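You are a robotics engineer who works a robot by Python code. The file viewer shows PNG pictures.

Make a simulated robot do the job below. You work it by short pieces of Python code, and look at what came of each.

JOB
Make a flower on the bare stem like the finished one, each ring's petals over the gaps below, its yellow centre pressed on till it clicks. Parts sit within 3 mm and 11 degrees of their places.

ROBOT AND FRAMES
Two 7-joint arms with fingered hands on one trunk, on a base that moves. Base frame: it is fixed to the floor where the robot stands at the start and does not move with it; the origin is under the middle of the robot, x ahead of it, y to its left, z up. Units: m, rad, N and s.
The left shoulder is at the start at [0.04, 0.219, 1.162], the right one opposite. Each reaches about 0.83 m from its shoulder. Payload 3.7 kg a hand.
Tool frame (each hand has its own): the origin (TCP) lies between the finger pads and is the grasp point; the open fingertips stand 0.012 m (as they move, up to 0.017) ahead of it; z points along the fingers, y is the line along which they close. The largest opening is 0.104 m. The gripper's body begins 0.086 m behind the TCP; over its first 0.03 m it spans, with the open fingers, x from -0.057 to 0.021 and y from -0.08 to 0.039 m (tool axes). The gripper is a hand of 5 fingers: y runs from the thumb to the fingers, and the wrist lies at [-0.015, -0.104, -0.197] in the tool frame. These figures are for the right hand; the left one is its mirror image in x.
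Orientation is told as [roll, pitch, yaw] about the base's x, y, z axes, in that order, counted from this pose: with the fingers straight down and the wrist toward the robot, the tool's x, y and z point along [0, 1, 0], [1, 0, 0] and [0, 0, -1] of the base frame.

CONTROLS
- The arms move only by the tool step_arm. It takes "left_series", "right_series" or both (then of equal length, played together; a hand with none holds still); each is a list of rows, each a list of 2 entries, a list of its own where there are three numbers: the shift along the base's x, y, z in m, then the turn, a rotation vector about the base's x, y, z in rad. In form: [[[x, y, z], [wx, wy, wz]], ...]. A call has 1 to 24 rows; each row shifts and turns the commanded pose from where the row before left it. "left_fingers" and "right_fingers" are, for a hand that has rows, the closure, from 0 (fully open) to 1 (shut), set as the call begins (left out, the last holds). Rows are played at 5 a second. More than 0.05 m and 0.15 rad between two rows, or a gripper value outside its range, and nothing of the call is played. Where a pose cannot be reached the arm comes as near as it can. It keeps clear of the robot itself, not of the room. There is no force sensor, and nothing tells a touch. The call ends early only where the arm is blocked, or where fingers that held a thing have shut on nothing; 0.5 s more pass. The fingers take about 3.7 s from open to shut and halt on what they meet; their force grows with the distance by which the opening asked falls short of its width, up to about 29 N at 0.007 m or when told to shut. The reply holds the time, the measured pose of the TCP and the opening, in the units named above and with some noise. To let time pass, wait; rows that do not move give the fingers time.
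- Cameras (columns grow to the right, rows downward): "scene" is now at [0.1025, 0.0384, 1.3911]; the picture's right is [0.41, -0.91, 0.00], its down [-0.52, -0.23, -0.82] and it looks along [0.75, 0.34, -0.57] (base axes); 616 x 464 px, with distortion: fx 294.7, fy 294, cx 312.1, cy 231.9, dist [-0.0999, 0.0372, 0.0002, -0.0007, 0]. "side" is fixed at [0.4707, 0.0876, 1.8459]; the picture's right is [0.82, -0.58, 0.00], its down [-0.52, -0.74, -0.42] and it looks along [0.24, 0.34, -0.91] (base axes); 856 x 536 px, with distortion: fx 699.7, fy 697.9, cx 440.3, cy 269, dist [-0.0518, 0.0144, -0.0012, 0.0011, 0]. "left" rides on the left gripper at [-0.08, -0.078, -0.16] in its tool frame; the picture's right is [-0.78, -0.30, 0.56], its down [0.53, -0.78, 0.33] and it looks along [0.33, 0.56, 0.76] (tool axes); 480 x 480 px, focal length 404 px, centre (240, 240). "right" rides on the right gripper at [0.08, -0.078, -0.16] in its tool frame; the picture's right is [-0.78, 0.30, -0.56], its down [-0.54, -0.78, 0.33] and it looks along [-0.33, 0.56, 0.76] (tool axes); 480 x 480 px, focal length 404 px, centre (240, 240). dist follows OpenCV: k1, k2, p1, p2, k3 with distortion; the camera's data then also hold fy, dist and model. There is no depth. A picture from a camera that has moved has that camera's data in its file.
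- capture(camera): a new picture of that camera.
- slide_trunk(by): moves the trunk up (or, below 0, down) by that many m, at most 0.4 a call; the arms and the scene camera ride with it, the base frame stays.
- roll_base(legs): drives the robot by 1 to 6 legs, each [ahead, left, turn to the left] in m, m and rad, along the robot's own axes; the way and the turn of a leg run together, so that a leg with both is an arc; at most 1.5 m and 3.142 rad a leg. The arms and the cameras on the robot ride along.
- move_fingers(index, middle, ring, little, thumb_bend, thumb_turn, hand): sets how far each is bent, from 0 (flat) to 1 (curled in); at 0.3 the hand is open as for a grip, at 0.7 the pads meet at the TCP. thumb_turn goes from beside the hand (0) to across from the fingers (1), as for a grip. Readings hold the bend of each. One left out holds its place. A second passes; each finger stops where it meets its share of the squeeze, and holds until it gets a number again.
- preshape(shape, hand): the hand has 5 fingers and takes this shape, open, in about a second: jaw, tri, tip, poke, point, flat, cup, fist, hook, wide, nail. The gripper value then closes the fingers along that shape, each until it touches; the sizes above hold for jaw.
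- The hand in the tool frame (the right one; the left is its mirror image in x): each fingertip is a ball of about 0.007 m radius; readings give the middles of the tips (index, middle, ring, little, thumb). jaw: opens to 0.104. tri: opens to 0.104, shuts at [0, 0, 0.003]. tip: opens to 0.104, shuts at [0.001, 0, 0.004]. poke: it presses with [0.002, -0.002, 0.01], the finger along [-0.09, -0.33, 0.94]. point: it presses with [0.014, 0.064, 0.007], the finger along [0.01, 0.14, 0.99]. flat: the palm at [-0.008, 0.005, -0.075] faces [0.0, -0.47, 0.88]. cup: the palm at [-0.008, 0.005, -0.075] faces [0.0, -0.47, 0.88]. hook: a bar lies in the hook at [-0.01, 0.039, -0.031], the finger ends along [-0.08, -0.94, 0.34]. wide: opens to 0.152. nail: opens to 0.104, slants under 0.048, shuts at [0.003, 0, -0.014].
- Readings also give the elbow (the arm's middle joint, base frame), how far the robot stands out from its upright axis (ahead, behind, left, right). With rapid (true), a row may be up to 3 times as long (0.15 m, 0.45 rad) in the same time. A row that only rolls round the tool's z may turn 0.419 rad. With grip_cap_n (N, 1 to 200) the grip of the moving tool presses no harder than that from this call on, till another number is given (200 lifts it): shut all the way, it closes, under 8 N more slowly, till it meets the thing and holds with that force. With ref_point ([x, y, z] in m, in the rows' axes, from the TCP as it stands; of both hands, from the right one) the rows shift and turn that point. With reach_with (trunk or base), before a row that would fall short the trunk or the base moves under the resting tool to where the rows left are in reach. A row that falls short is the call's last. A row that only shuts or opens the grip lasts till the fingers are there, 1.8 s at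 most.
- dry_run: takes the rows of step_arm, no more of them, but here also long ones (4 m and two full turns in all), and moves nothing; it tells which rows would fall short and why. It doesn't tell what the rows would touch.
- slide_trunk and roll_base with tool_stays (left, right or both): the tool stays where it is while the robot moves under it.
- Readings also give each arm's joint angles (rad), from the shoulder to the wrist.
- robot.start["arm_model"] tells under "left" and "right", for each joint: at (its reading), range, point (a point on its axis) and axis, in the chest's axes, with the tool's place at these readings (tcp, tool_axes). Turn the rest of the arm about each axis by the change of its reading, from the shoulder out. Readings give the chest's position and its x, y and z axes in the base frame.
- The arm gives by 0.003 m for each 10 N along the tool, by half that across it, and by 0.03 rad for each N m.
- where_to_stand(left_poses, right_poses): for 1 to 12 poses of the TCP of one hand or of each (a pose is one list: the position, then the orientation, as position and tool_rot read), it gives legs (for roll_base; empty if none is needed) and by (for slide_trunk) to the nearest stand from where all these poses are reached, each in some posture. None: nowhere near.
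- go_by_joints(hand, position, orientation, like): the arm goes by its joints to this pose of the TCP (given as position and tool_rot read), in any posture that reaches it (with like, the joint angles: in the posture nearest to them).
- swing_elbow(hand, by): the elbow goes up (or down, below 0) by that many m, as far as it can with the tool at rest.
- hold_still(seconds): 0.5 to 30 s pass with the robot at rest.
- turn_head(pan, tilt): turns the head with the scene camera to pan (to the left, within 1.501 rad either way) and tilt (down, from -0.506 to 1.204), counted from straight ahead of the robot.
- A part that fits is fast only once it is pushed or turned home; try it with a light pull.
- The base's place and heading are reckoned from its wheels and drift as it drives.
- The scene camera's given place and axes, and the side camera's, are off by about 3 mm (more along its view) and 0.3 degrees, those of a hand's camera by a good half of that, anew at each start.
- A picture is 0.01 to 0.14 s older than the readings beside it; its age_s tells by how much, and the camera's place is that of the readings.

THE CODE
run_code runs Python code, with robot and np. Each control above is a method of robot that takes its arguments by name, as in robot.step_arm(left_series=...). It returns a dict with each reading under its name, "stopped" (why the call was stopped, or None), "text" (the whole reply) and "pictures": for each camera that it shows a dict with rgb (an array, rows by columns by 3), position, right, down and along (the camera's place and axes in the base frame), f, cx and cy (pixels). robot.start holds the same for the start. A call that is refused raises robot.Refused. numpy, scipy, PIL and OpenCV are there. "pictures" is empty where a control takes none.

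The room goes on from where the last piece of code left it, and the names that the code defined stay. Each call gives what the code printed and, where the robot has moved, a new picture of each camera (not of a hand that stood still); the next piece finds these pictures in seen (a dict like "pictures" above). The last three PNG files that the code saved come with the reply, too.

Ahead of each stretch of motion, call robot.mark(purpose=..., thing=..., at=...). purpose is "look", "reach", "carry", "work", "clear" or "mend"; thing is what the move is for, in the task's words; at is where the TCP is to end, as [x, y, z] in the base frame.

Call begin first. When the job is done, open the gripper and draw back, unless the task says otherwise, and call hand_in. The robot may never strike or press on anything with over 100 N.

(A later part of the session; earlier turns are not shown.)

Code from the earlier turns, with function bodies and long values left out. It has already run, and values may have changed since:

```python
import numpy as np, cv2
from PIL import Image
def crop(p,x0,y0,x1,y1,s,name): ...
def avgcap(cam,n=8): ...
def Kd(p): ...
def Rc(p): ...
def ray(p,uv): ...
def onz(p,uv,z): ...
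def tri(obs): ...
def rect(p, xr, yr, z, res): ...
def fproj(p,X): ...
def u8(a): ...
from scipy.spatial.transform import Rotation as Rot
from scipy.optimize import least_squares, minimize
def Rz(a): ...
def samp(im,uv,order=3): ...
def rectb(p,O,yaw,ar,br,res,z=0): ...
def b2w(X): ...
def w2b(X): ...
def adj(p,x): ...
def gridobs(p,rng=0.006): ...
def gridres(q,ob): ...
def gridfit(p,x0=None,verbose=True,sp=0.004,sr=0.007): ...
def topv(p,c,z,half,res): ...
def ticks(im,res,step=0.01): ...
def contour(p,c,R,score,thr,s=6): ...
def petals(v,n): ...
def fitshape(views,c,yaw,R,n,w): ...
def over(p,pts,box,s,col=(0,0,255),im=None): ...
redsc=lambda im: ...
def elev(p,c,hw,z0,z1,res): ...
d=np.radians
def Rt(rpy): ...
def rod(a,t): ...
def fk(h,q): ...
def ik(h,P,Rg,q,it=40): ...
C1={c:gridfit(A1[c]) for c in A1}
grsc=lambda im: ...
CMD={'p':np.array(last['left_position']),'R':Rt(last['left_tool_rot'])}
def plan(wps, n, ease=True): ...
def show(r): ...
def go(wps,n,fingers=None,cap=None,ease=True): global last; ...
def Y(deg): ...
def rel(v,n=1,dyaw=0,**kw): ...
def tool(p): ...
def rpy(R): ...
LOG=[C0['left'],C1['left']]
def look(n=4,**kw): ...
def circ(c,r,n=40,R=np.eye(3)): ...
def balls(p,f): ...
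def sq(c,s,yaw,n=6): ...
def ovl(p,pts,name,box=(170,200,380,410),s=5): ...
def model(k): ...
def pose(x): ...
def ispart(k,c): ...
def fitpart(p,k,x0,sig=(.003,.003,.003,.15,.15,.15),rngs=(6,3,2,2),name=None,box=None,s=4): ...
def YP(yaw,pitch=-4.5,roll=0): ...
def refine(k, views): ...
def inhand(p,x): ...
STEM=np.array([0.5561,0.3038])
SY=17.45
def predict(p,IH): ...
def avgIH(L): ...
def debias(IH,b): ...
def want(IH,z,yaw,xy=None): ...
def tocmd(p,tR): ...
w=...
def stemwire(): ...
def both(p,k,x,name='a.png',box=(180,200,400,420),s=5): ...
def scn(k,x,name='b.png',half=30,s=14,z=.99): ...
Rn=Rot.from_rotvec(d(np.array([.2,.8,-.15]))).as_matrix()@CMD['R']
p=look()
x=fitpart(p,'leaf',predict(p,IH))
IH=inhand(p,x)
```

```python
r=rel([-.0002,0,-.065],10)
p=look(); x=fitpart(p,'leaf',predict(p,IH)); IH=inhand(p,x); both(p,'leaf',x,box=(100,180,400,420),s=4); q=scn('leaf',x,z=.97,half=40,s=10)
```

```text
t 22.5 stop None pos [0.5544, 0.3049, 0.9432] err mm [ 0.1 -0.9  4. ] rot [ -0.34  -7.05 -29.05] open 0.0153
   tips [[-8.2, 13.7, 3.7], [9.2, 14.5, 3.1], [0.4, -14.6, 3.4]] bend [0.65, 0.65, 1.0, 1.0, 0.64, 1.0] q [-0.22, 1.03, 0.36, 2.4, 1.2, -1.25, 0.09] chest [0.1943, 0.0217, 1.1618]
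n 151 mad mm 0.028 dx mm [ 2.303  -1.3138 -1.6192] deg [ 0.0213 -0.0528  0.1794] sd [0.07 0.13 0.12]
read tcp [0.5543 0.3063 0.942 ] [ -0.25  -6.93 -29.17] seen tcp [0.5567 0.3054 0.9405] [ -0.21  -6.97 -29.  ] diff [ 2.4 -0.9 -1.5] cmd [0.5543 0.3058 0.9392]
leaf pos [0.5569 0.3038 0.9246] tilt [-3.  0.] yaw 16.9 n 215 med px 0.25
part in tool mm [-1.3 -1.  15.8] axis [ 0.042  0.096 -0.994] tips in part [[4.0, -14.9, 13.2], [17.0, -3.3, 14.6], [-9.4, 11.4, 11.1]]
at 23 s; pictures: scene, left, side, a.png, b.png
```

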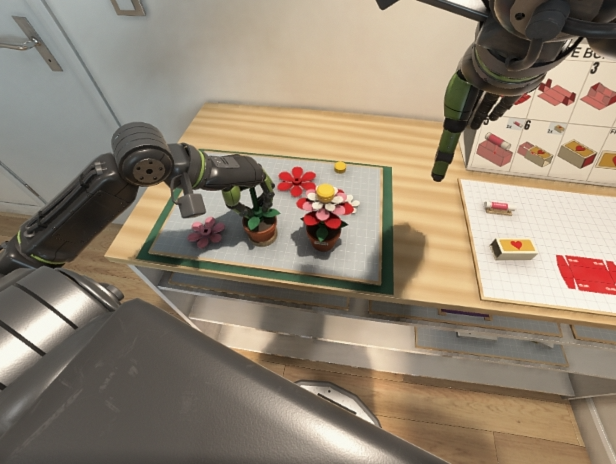

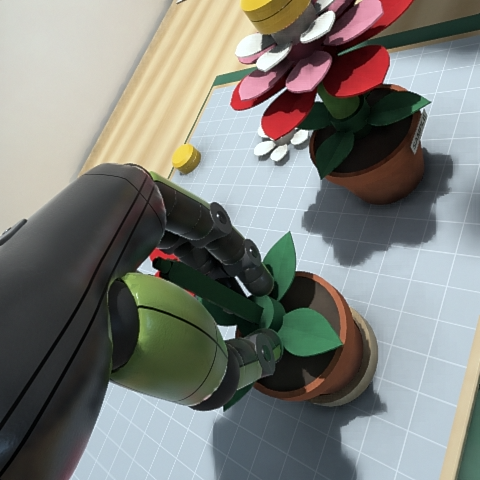

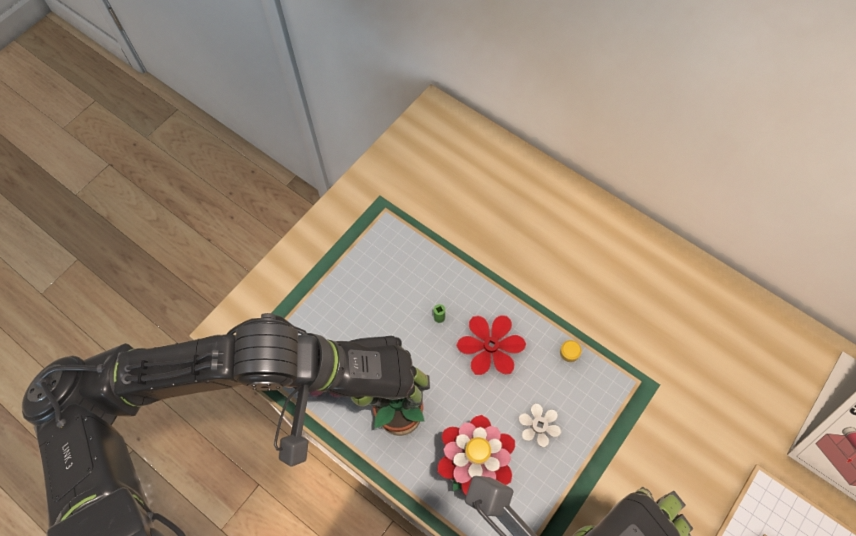

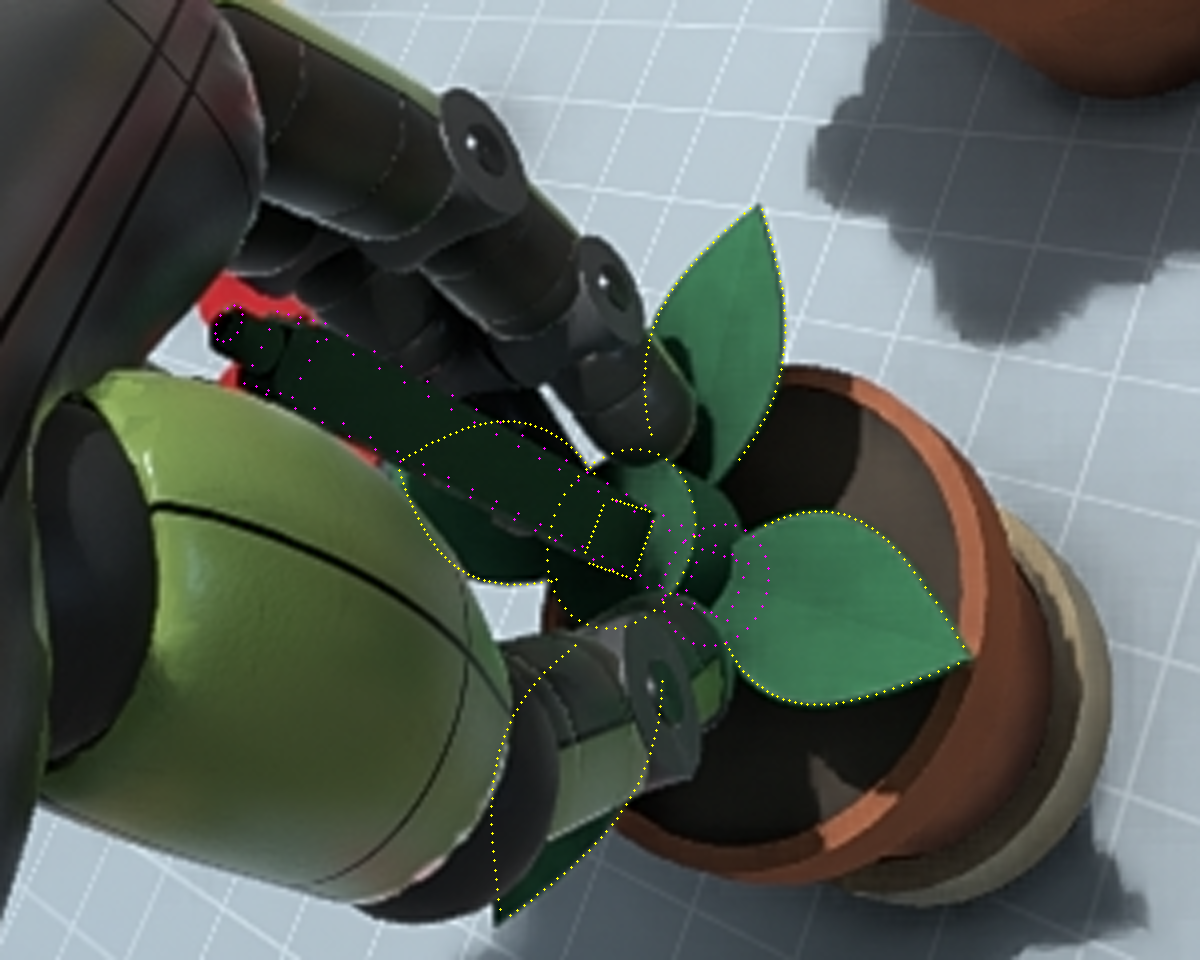

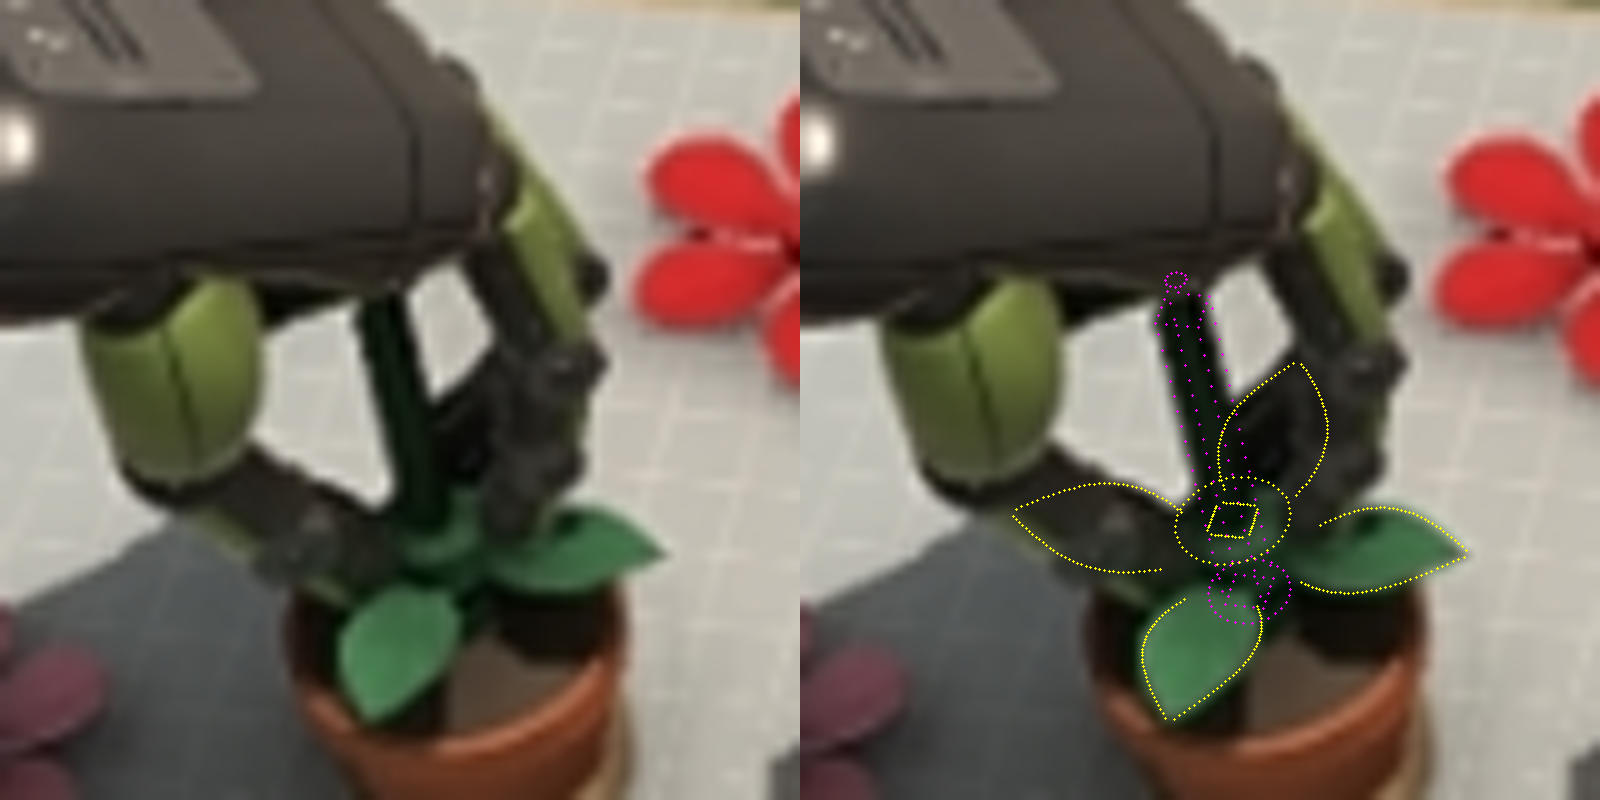

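```python
r=rel([0,0,-.004],2)
robot.mark(purpose='clear',thing='green leaves',at=[0.556,0.304,1.03])
r=rel([0,0,0],1,fingers=0.68)
p=look(); x=fitpart(p,'leaf',np.r_[STEM,.916,0,0,d(SY)]); both(p,'leaf',x,box=(100,180,400,420),s=4)
```

```text
t 23.3 stop None pos [0.5542, 0.3052, 0.9374] err mm [-0.1 -0.6  2.2] rot [ -0.34  -6.93 -29.16] open 0.0153
   tips [[-8.3, 14.2, 2.7], [9.2, 14.5, 3.1], [0.4, -14.6, 3.4]] bend [0.65, 0.65, 1.0, 1.0, 0.64, 1.0] q [-0.22, 1.03, 0.36, 2.4, 1.19, -1.25, 0.09] chest [0.1944, 0.0219, 1.1618]
t 24.6 stop None pos [0.554, 0.3053, 0.9376] err mm [-0.3 -0.5  2.4] rot [ -0.17  -7.05 -29.11] open 0.0341
   tips [[-7.9, 23.3, 3.9], [8.9, 24.2, 4.0], [0.1, -24.5, 3.3]] bend [0.57, 0.57, 0.96, 0.97, 0.57, 1.0] q [-0.22, 1.03, 0.36, 2.4, 1.19, -1.25, 0.09] chest [0.1944, 0.022, 1.1618]
n 136 mad mm 0.03 dx mm [ 2.207   0.3252 -2.3302] deg [ 0.115  -0.0715  0.1207] sd [0.07 0.13 0.12]
read tcp [0.5539 0.3046 0.9383] [ -0.36  -6.95 -29.08] seen tcp [0.5563 0.3055 0.9361] [ -0.22  -6.96 -28.97] diff [ 2.3  0.9 -2.1] cmd [0.5543 0.3058 0.9352]
leaf pos [0.5569 0.3043 0.917 ] tilt [ 0.1 -0.3] yaw 17.1 n 231 med px 0.26
at 25 s; pictures: scene, left, side, a.png
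```

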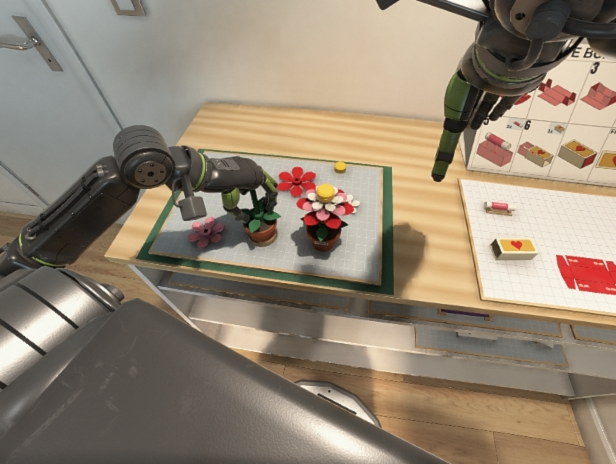

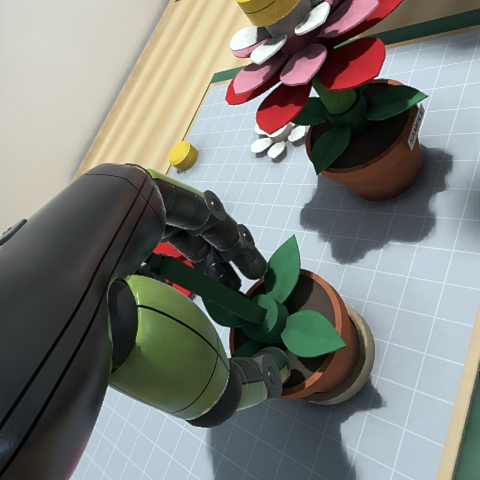

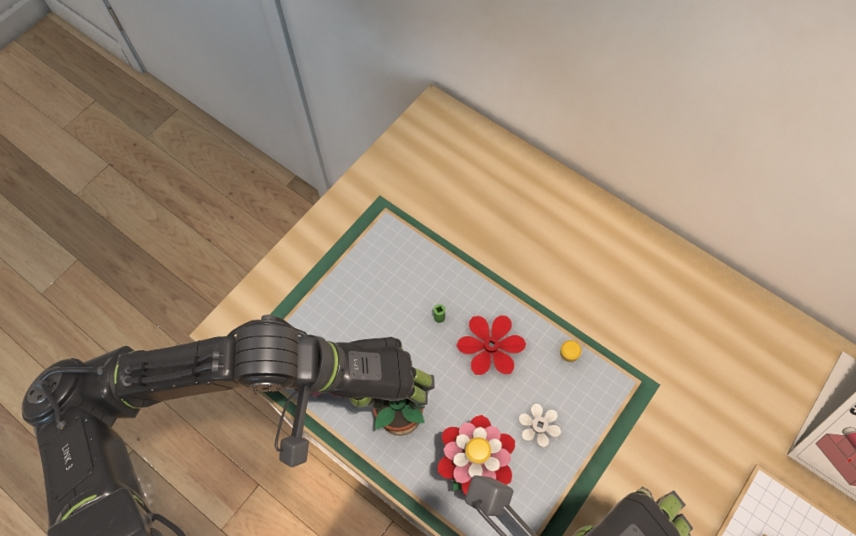

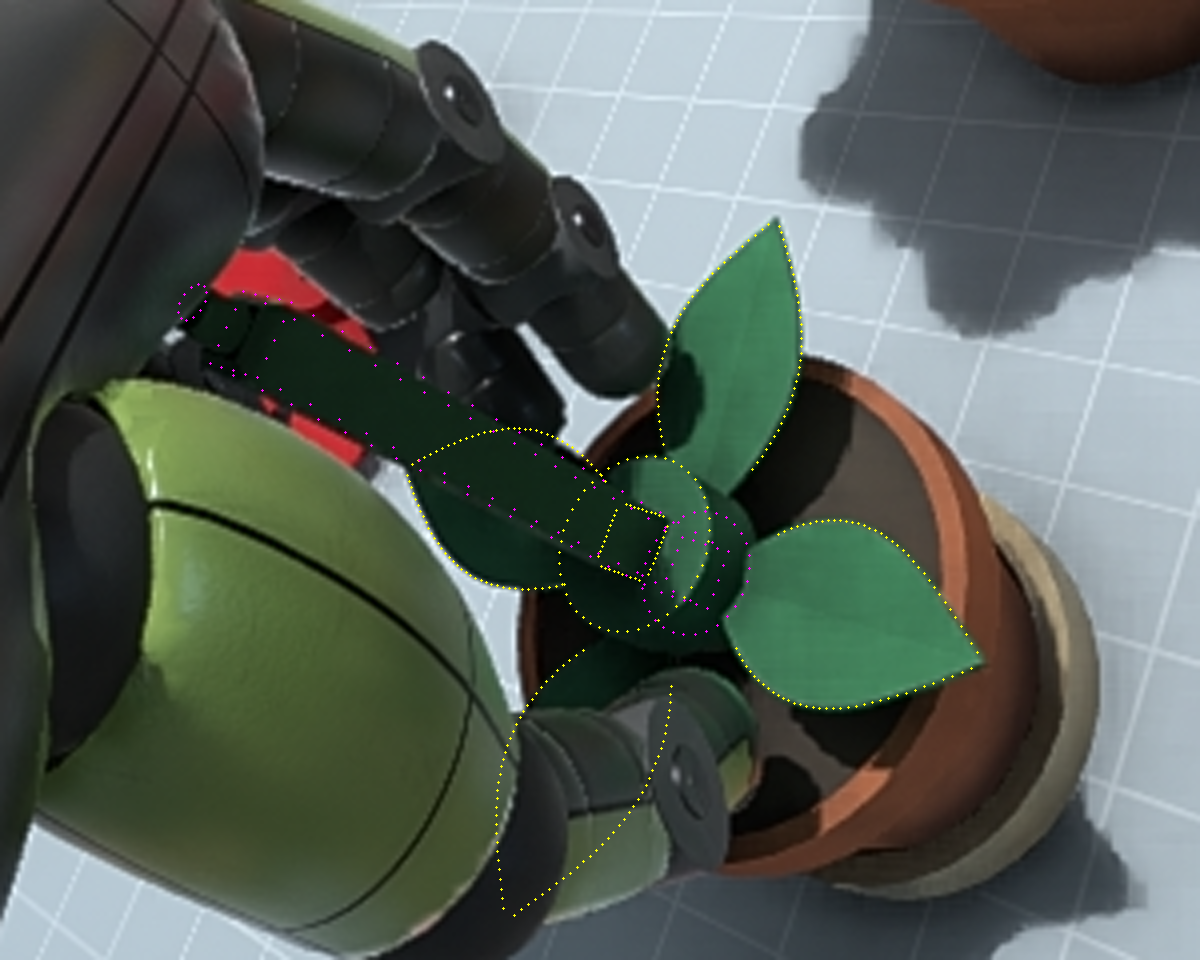

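```python
xs=fitpart(p,'leaf',np.r_[.594,.1818,.917,0,0,d(SY)],sig=(.001,.001,.003,.01,.01,.1),name='b.png')
for q in (LOG[2],LOG[3],LOG[5]): xt=fitpart(q,'tube',np.r_[.6865,.3911,.856,0,0,d(-6)],sig=(.003,.003,.003,.1,.1,.15))
Rg=YP(-55,-2); Pg=np.r_[.6865,.3911,.912]-Rg@np.array([-.001,-.001,0])+[-.0015,0,0]
c=CMD['p']
w=[(c+[0,0,.05],CMD['R']),(c+[0.001,0.001,.088],CMD['R']),([.60,.345,1.035],YP(-38,-5)),([Pg[0]-.01,Pg[1]-.003,.97],YP(-53,-2)),(Pg,Rg)]
print(robot.dry_run(left_series=plan(w,16)[0])['text'])
robot.mark(purpose='reach',thing='green tube',at=[0.6865,0.391,0.884])
r=go(w,16)
p=look(); xt=fitpart(p,'tube',np.r_[.6865,.3911,.856,0,0,d(-6)],name='a.png'); inhand(p,xt)
```

```text
leaf pos [0.594  0.1821 0.918 ] tilt [-0.1 -0.8] yaw 17.0 n 172 med px 0.19
tube pos [0.6868 0.3913 0.8561] tilt [ 0.1 -0.4] yaw -8.8 n 111 med px 0.1
tube pos [0.6869 0.3913 0.856 ] tilt [-0.  -0.4] yaw -8.8 n 110 med px 0.09
tube pos [0.6868 0.3913 0.8561] tilt [ 0.  -0.3] yaw -8.7 n 111 med px 0.09
every row is in reach
left fingertips at the last pose, as now bent (base frame): [[0.693, 0.365, 0.911], [0.708, 0.375, 0.911], [0.702, 0.411, 0.971], [0.71, 0.419, 0.977], [0.672, 0.41, 0.91]]
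t 28.3 stop None pos [0.6866, 0.3898, 0.9146] err mm [ 0.2 -1.1  2.6] rot [  0.    -1.89 -54.95] open 0.0346
   tips [[-7.9, 23.3, 3.9], [8.9, 24.2, 4.0], [0.1, -24.5, 3.3]] bend [0.57, 0.57, 0.95, 0.96, 0.57, 1.0] q [0.63, 1.02, -0.34, 1.51, 1.58, -1.39, -0.8] chest [0.1947, 0.0222, 1.1619]
n 169 mad mm 0.028 dx mm [ 3.2717 -1.3493 -2.3119] deg [ 0.1494 -0.0308  0.1669] sd [0.13 0.14 0.14]
read tcp [0.6851 0.3909 0.915 ] [ -0.04  -1.96 -54.93] seen tcp [0.6885 0.3902 0.9127] [  0.07  -1.86 -54.77] diff [ 3.4 -0.6 -2.3] cmd [0.6864 0.3909 0.912 ]
tube pos [0.6868 0.3913 0.8562] tilt [-0.  -0.4] yaw -8.0 n 111 med px 0.1
part in tool mm [-0.9 -3.7 56.4] axis [-0.004  0.028 -1.   ] tips in part [[12.5, -23.2, 53.2], [25.4, -12.4, 53.1], [-14.4, 17.1, 52.5]]
at 28 s; pictures: scene, left, side, b.png, a.png
```

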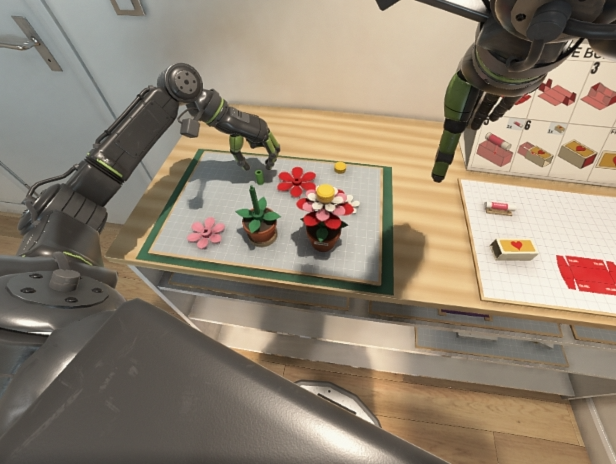

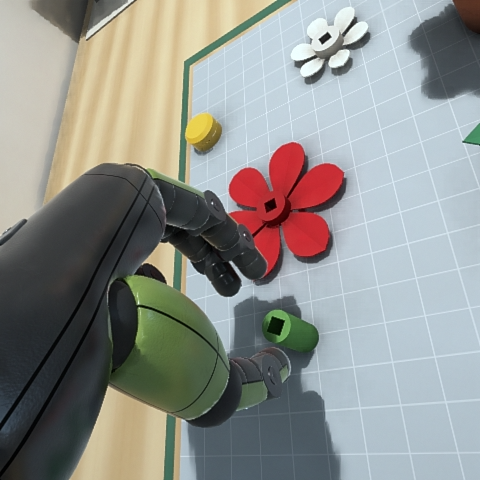

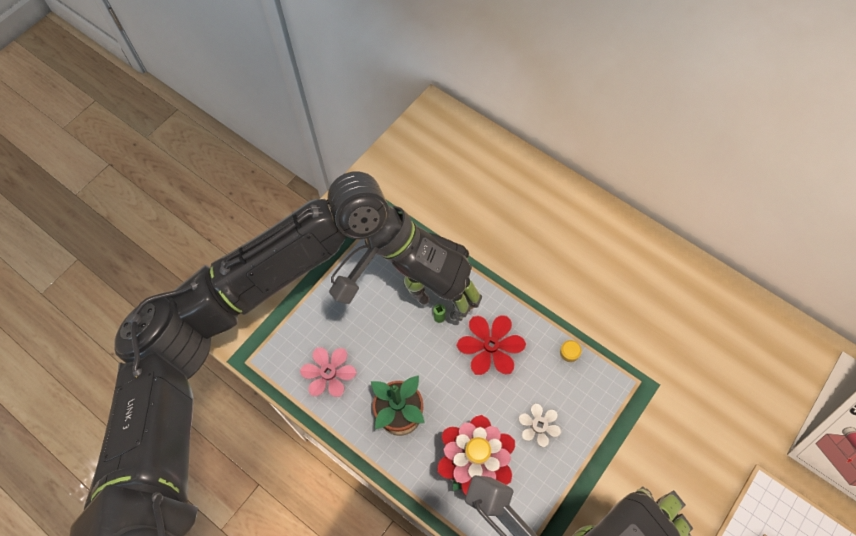

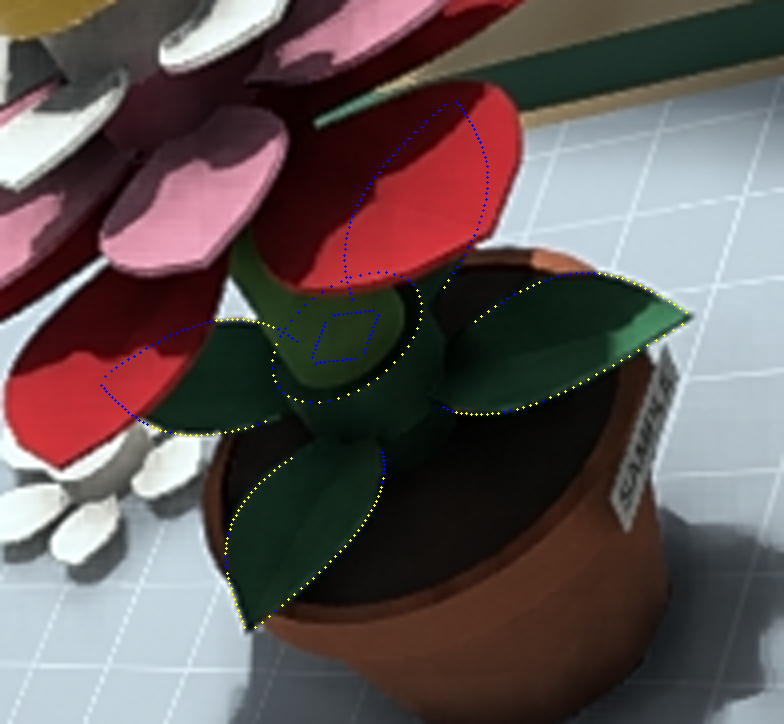

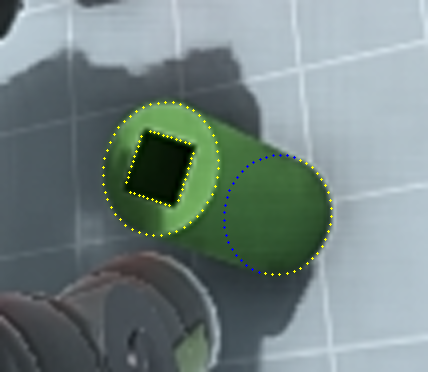

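```python
r=rel(CMD['R'][:,1]*[-.0011,-.0011,0]+[0,0,-.030],5,fingers=0.77)
r=rel([0,0,0],1,fingers=1.0,cap=7)
p=look(); xt=fitpart(p,'tube',xt,name='a.png',s=8); IH=inhand(p,xt)
```

```text
t 29.6 stop None pos [0.6856, 0.3909, 0.8842] err mm [-0.2 -0.9  2.2] rot [  0.    -1.89 -54.95] open 0.025
   tips [[-8.6, 19.3, 3.6], [8.8, 19.1, 3.6], [0.4, -20.7, 3.5]] bend [0.61, 0.61, 0.95, 0.96, 0.6, 1.0] q [0.57, 1.0, -0.34, 1.48, 1.56, -1.34, -0.85] chest [0.1946, 0.0222, 1.1619]
t 31.1 stop None pos [0.6856, 0.3909, 0.8844] err mm [-0.2 -0.9  2.4] rot [  0.    -1.89 -54.95] open 0.0111
   tips [[-8.9, 12.0, 4.8], [9.1, 12.6, 3.6], [-0.2, -12.6, 2.3]] bend [0.65, 0.67, 0.98, 0.99, 0.65, 1.0] q [0.57, 1.0, -0.34, 1.48, 1.56, -1.34, -0.85] chest [0.1947, 0.0221, 1.1619]
n 162 mad mm 0.032 dx mm [ 1.819  -1.0252 -2.0927] deg [-0.0063 -0.1746  0.0532] sd [0.11 0.12 0.12]
read tcp [0.6861 0.3917 0.8838] [ -0.05  -1.78 -54.81] seen tcp [0.6885 0.3908 0.8821] [  0.09  -1.89 -54.76] diff [ 2.3 -0.9 -1.7] cmd [0.6858 0.3918 0.882 ]
tube pos [0.6872 0.3913 0.8575] tilt [-2.7  1.6] yaw -14.9 n 70 med px 0.32
part in tool mm [-0.8 -2.  24.5] axis [ 0.052  0.011 -0.999] tips in part [[4.7, -15.8, 19.5], [16.7, -2.5, 21.6], [-8.7, 6.5, 22.1]]
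at 31 s; pictures: scene, left, side, a.png
```

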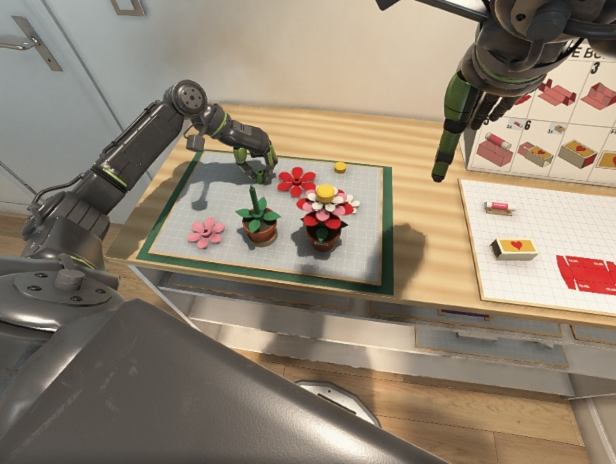

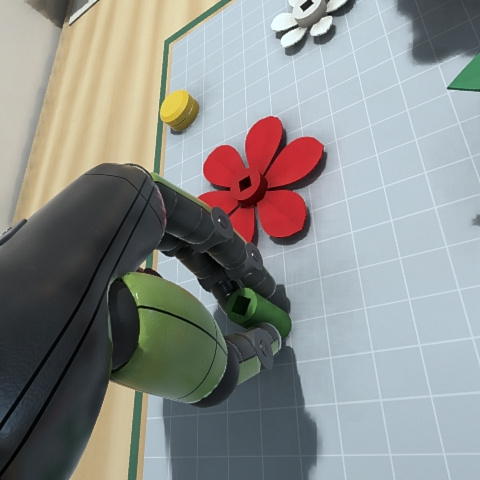

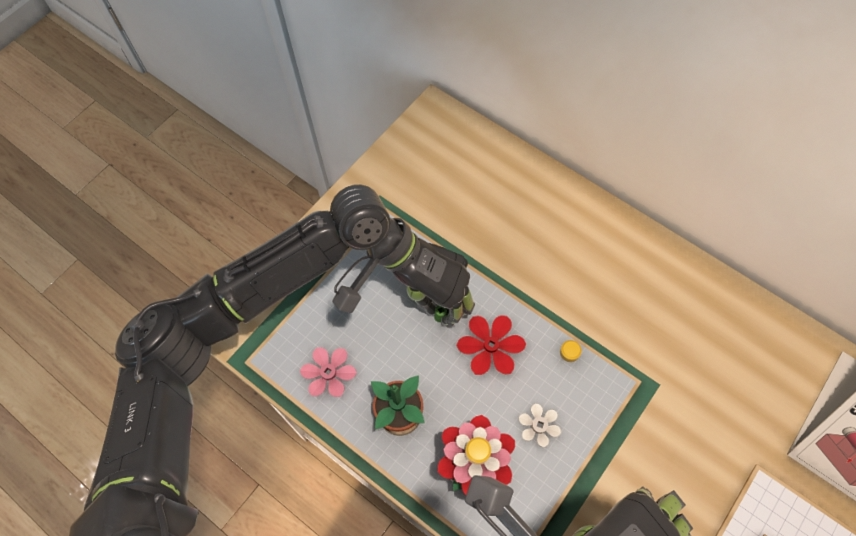

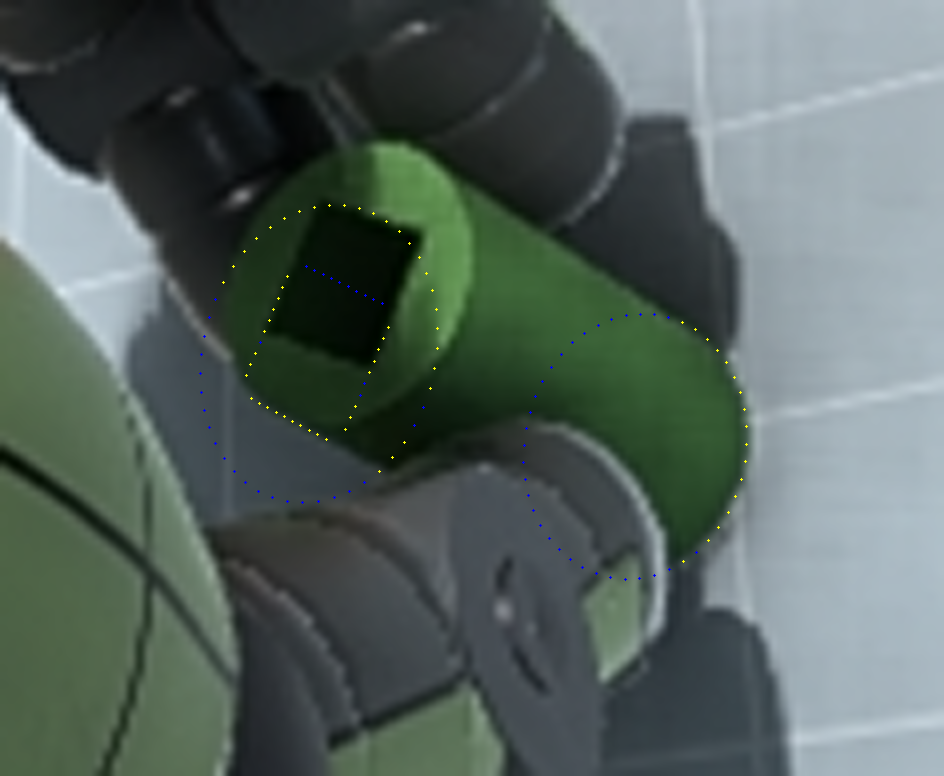

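```python
R_,t_=pose(xt); uv=fproj(p,model('tube')[0]@R_.T+t_); o=uv.min(0).astype(int)-25
pts=np.array([(325,200),(421,234),(365,367),(268,333)])/8+o
M=np.array([(.0041,-.0041,.034),(-.0041,-.0041,.034),(-.0041,.0041,.034),(.0041,.0041,.034)])
print((fproj(p,M@R_.T+t_)-o)*8)
so=least_squares(lambda x:np.r_[(fproj(p,M@pose(x)[0].T+x[:3])-pts).ravel(),(x[:3]-[.6872,.3913,.857])/.0003],xt); print(so.x[:3],np.degrees(so.x[3:]),so.fun)
xt=fitpart(p,'tube',so.x,name='a.png',s=8,rngs=(3,2,2)); IH=inhand(p,xt)
```

```text
[[294.3929 260.2803]
 [395.0868 310.2165]
 [338.8804 446.2751]
 [239.508  392.163 ]]
[0.6872 0.3913 0.857 ] [ 4.446  0.956 -9.839] [-0.5924 -0.0385  0.427   0.0911  0.3753  0.2539 -0.4412 -0.4096 -0.1001
  0.0245 -0.1035]
tube pos [0.6874 0.3916 0.8573] tilt [4.9 0.1] yaw -8.6 n 102 med px 0.14
part in tool mm [-0.5 -2.1 24.8] axis [-0.046  0.103 -0.994] tips in part [[2.9, -13.8, 21.7], [16.3, -1.7, 22.1], [-7.9, 10.1, 21.2]]
at 31 s; pictures: a.png
```

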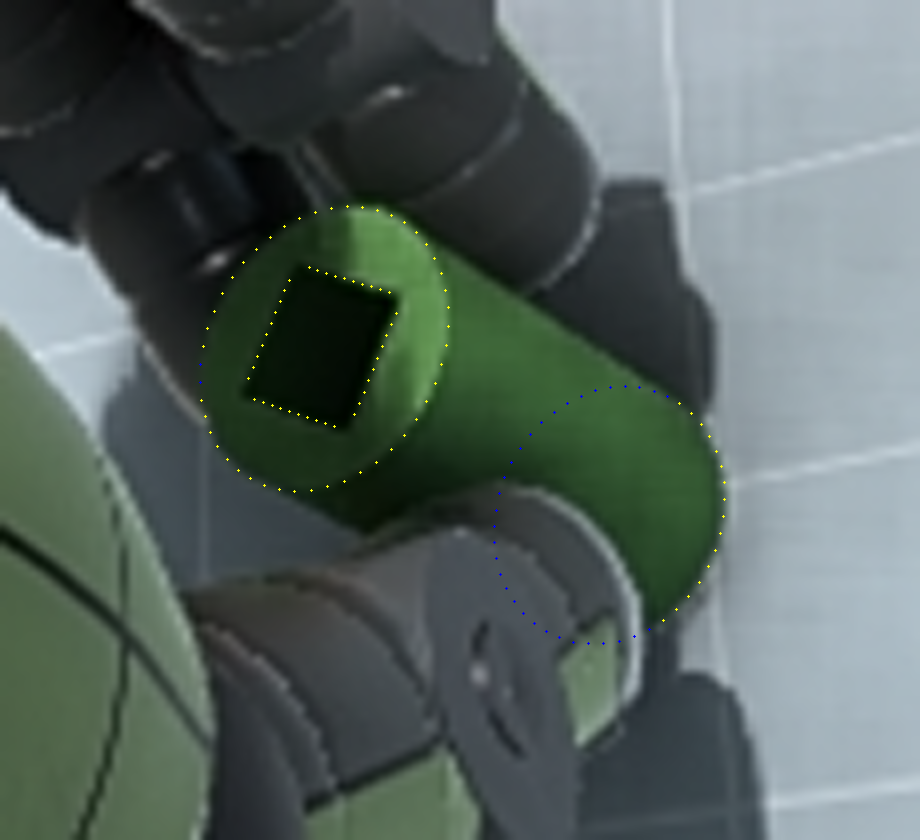

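```python
from scipy.spatial.transform import Slerp
def mix(Ra,Rb,s): return Slerp([0,1],Rot.from_matrix([Ra,Rb]))(s).as_matrix()
STEM=np.array([0.5563,0.3039])
IHt=IH; g=tocmd(p,want(IH,1.012,SY)); print(g[0],rpy(g[1])); c=CMD['p']
w=[(c+[0,0,.03],CMD['R']),([.665,.377,1.0],mix(CMD['R'],g[1],.35)),([.60,.333,1.05],mix(CMD['R'],g[1],.8)),g]
print(robot.dry_run(left_series=plan(w,14)[0]+[[[0,0,-.021],[0,0,0]]]*4)['text'])
robot.mark(purpose='carry',thing='green tube',at=[0.556,0.304,0.955])
r=go(w,14)
p=look(); x=fitpart(p,'tube',predict(p,IH),rngs=(4,2,2)); IH=inhand(p,x); both(p,'tube',x); q=scn('tube',x,z=1.01,half=22,s=18)
```

```text
[0.554  0.3065 1.0367] [ -2.75  -6.04 -28.76]
every row is in reach
left fingertips at the last pose, as now bent (base frame): [[0.56, 0.292, 0.953], [0.569, 0.307, 0.952], [0.556, 0.336, 1.013], [0.56, 0.347, 1.018], [0.543, 0.312, 0.952]]
t 34.3 stop None pos [0.5536, 0.3048, 1.0395] err mm [-0.4 -1.7  2.8] rot [ -2.86  -6.07 -28.76] open 0.0093
   tips [[-8.9, 12.0, 4.8], [9.2, 10.4, 3.1], [-0.4, -13.3, 2.7]] bend [0.66, 0.67, 1.0, 1.0, 0.67, 1.0] q [0.06, 1.28, 0.38, 2.35, 1.53, -1.35, 0.25] chest [0.195, 0.0212, 1.1608]
n 193 mad mm 0.036 dx mm [ 1.7784 -0.9358 -2.4957] deg [ 0.157  -0.1149  0.1081] sd [0.15 0.16 0.19]
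read tcp [0.5538 0.3062 1.0394] [ -2.93  -5.92 -28.8 ] seen tcp [0.5559 0.3059 1.0372] [ -2.73  -5.95 -28.71] diff [ 2.1 -0.3 -2.2] cmd [0.554  0.3065 1.0367]
tube pos [0.5559 0.3034 1.0124] tilt [-2.3 -2. ] yaw 17.4 n 91 med px 0.12
part in tool mm [-1.  -1.3 24.9] axis [-0.028  0.054 -0.998] tips in part [[3.1, -13.9, 21.0], [15.1, -0.1, 22.1], [-8.3, 10.3, 21.5]]
at 34 s; pictures: scene, left, side, a.png, b.png
```

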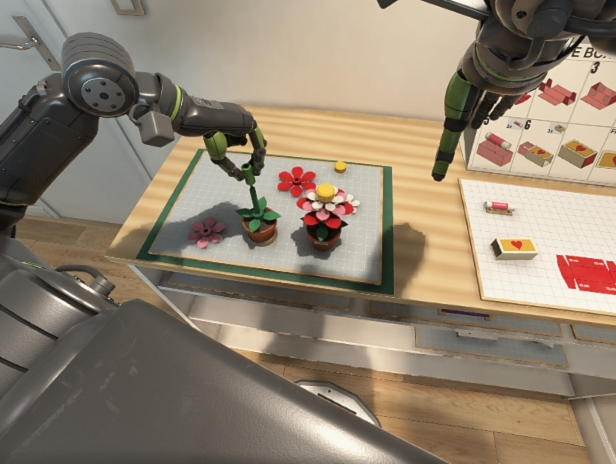

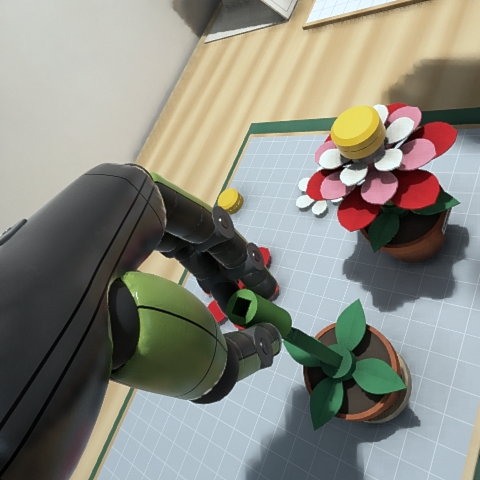

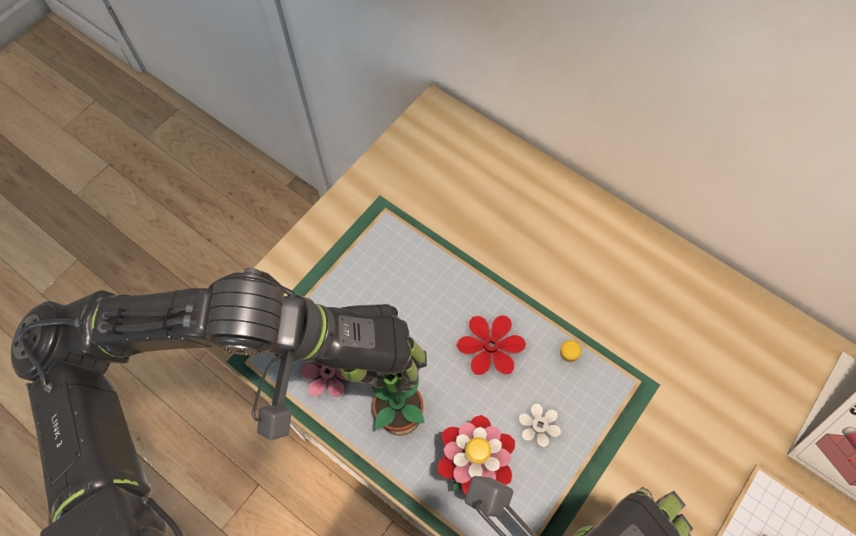

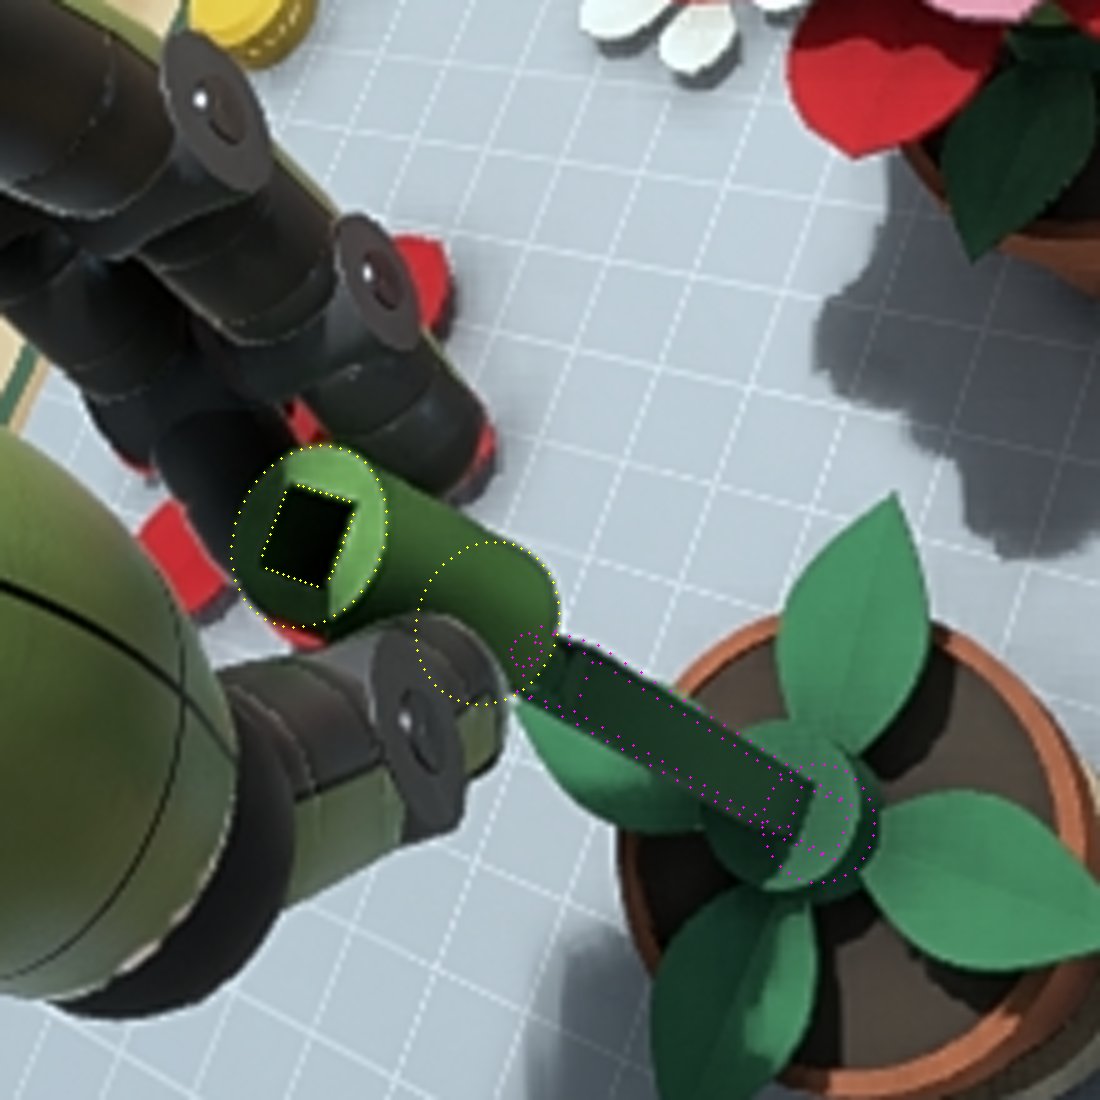

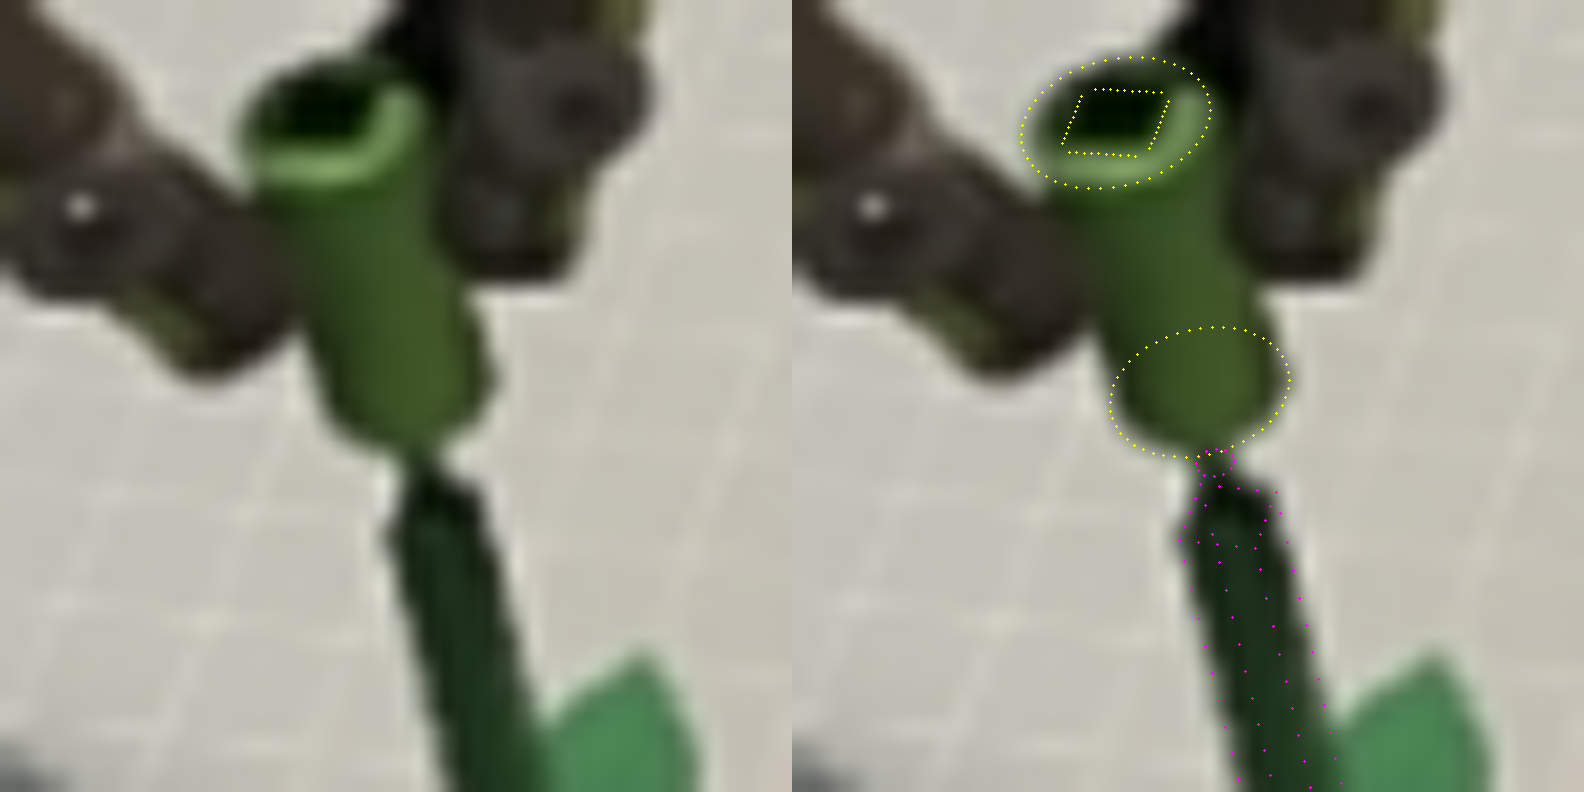

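```python
g=tocmd(p,want(IH,0.9975,SY,xy=STEM-[.0002,0]))
r=go([(g[0]+[0,0,.009],g[1]),g],6)
p=look(); x=fitpart(p,'tube',predict(p,IH),rngs=(4,2,2)); IH=inhand(p,x); both(p,'tube',x); q=scn('tube',x,z=1.0,half=22,s=18)
```

```text
t 36.0 stop None pos [0.5549, 0.3061, 1.0246] err mm [-0.1  0.1  2.6] rot [ -1.55  -3.04 -28.88] open 0.0099
   tips [[-8.9, 12.0, 4.8], [9.2, 10.4, 3.1], [-0.4, -13.3, 2.7]] bend [0.66, 0.67, 1.0, 1.0, 0.66, 1.0] q [0.08, 1.34, 0.29, 2.35, 1.5, -1.31, 0.26] chest [0.1952, 0.0213, 1.1608]
n 193 mad mm 0.035 dx mm [ 3.8166 -1.9917 -1.8942] deg [ 0.1323 -0.0935  0.1792] sd [0.15 0.14 0.18]
read tcp [0.5534 0.3074 1.0243] [ -1.53  -2.96 -28.99] seen tcp [0.5574 0.3062 1.0226] [ -1.36  -2.98 -28.82] diff [ 4.  -1.3 -1.7] cmd [0.555 0.306 1.022]
tube pos [0.5565 0.305  0.9978] tilt [0.6 0.7] yaw 16.0 n 90 med px 0.13
part in tool mm [-0.9 -1.6 24.8] axis [-0.027  0.068 -0.997] tips in part [[3.3, -13.9, 21.1], [14.9, 0.2, 22.2], [-8.6, 10.1, 21.2]]
at 36 s; pictures: scene, left, side, a.png, b.png
```

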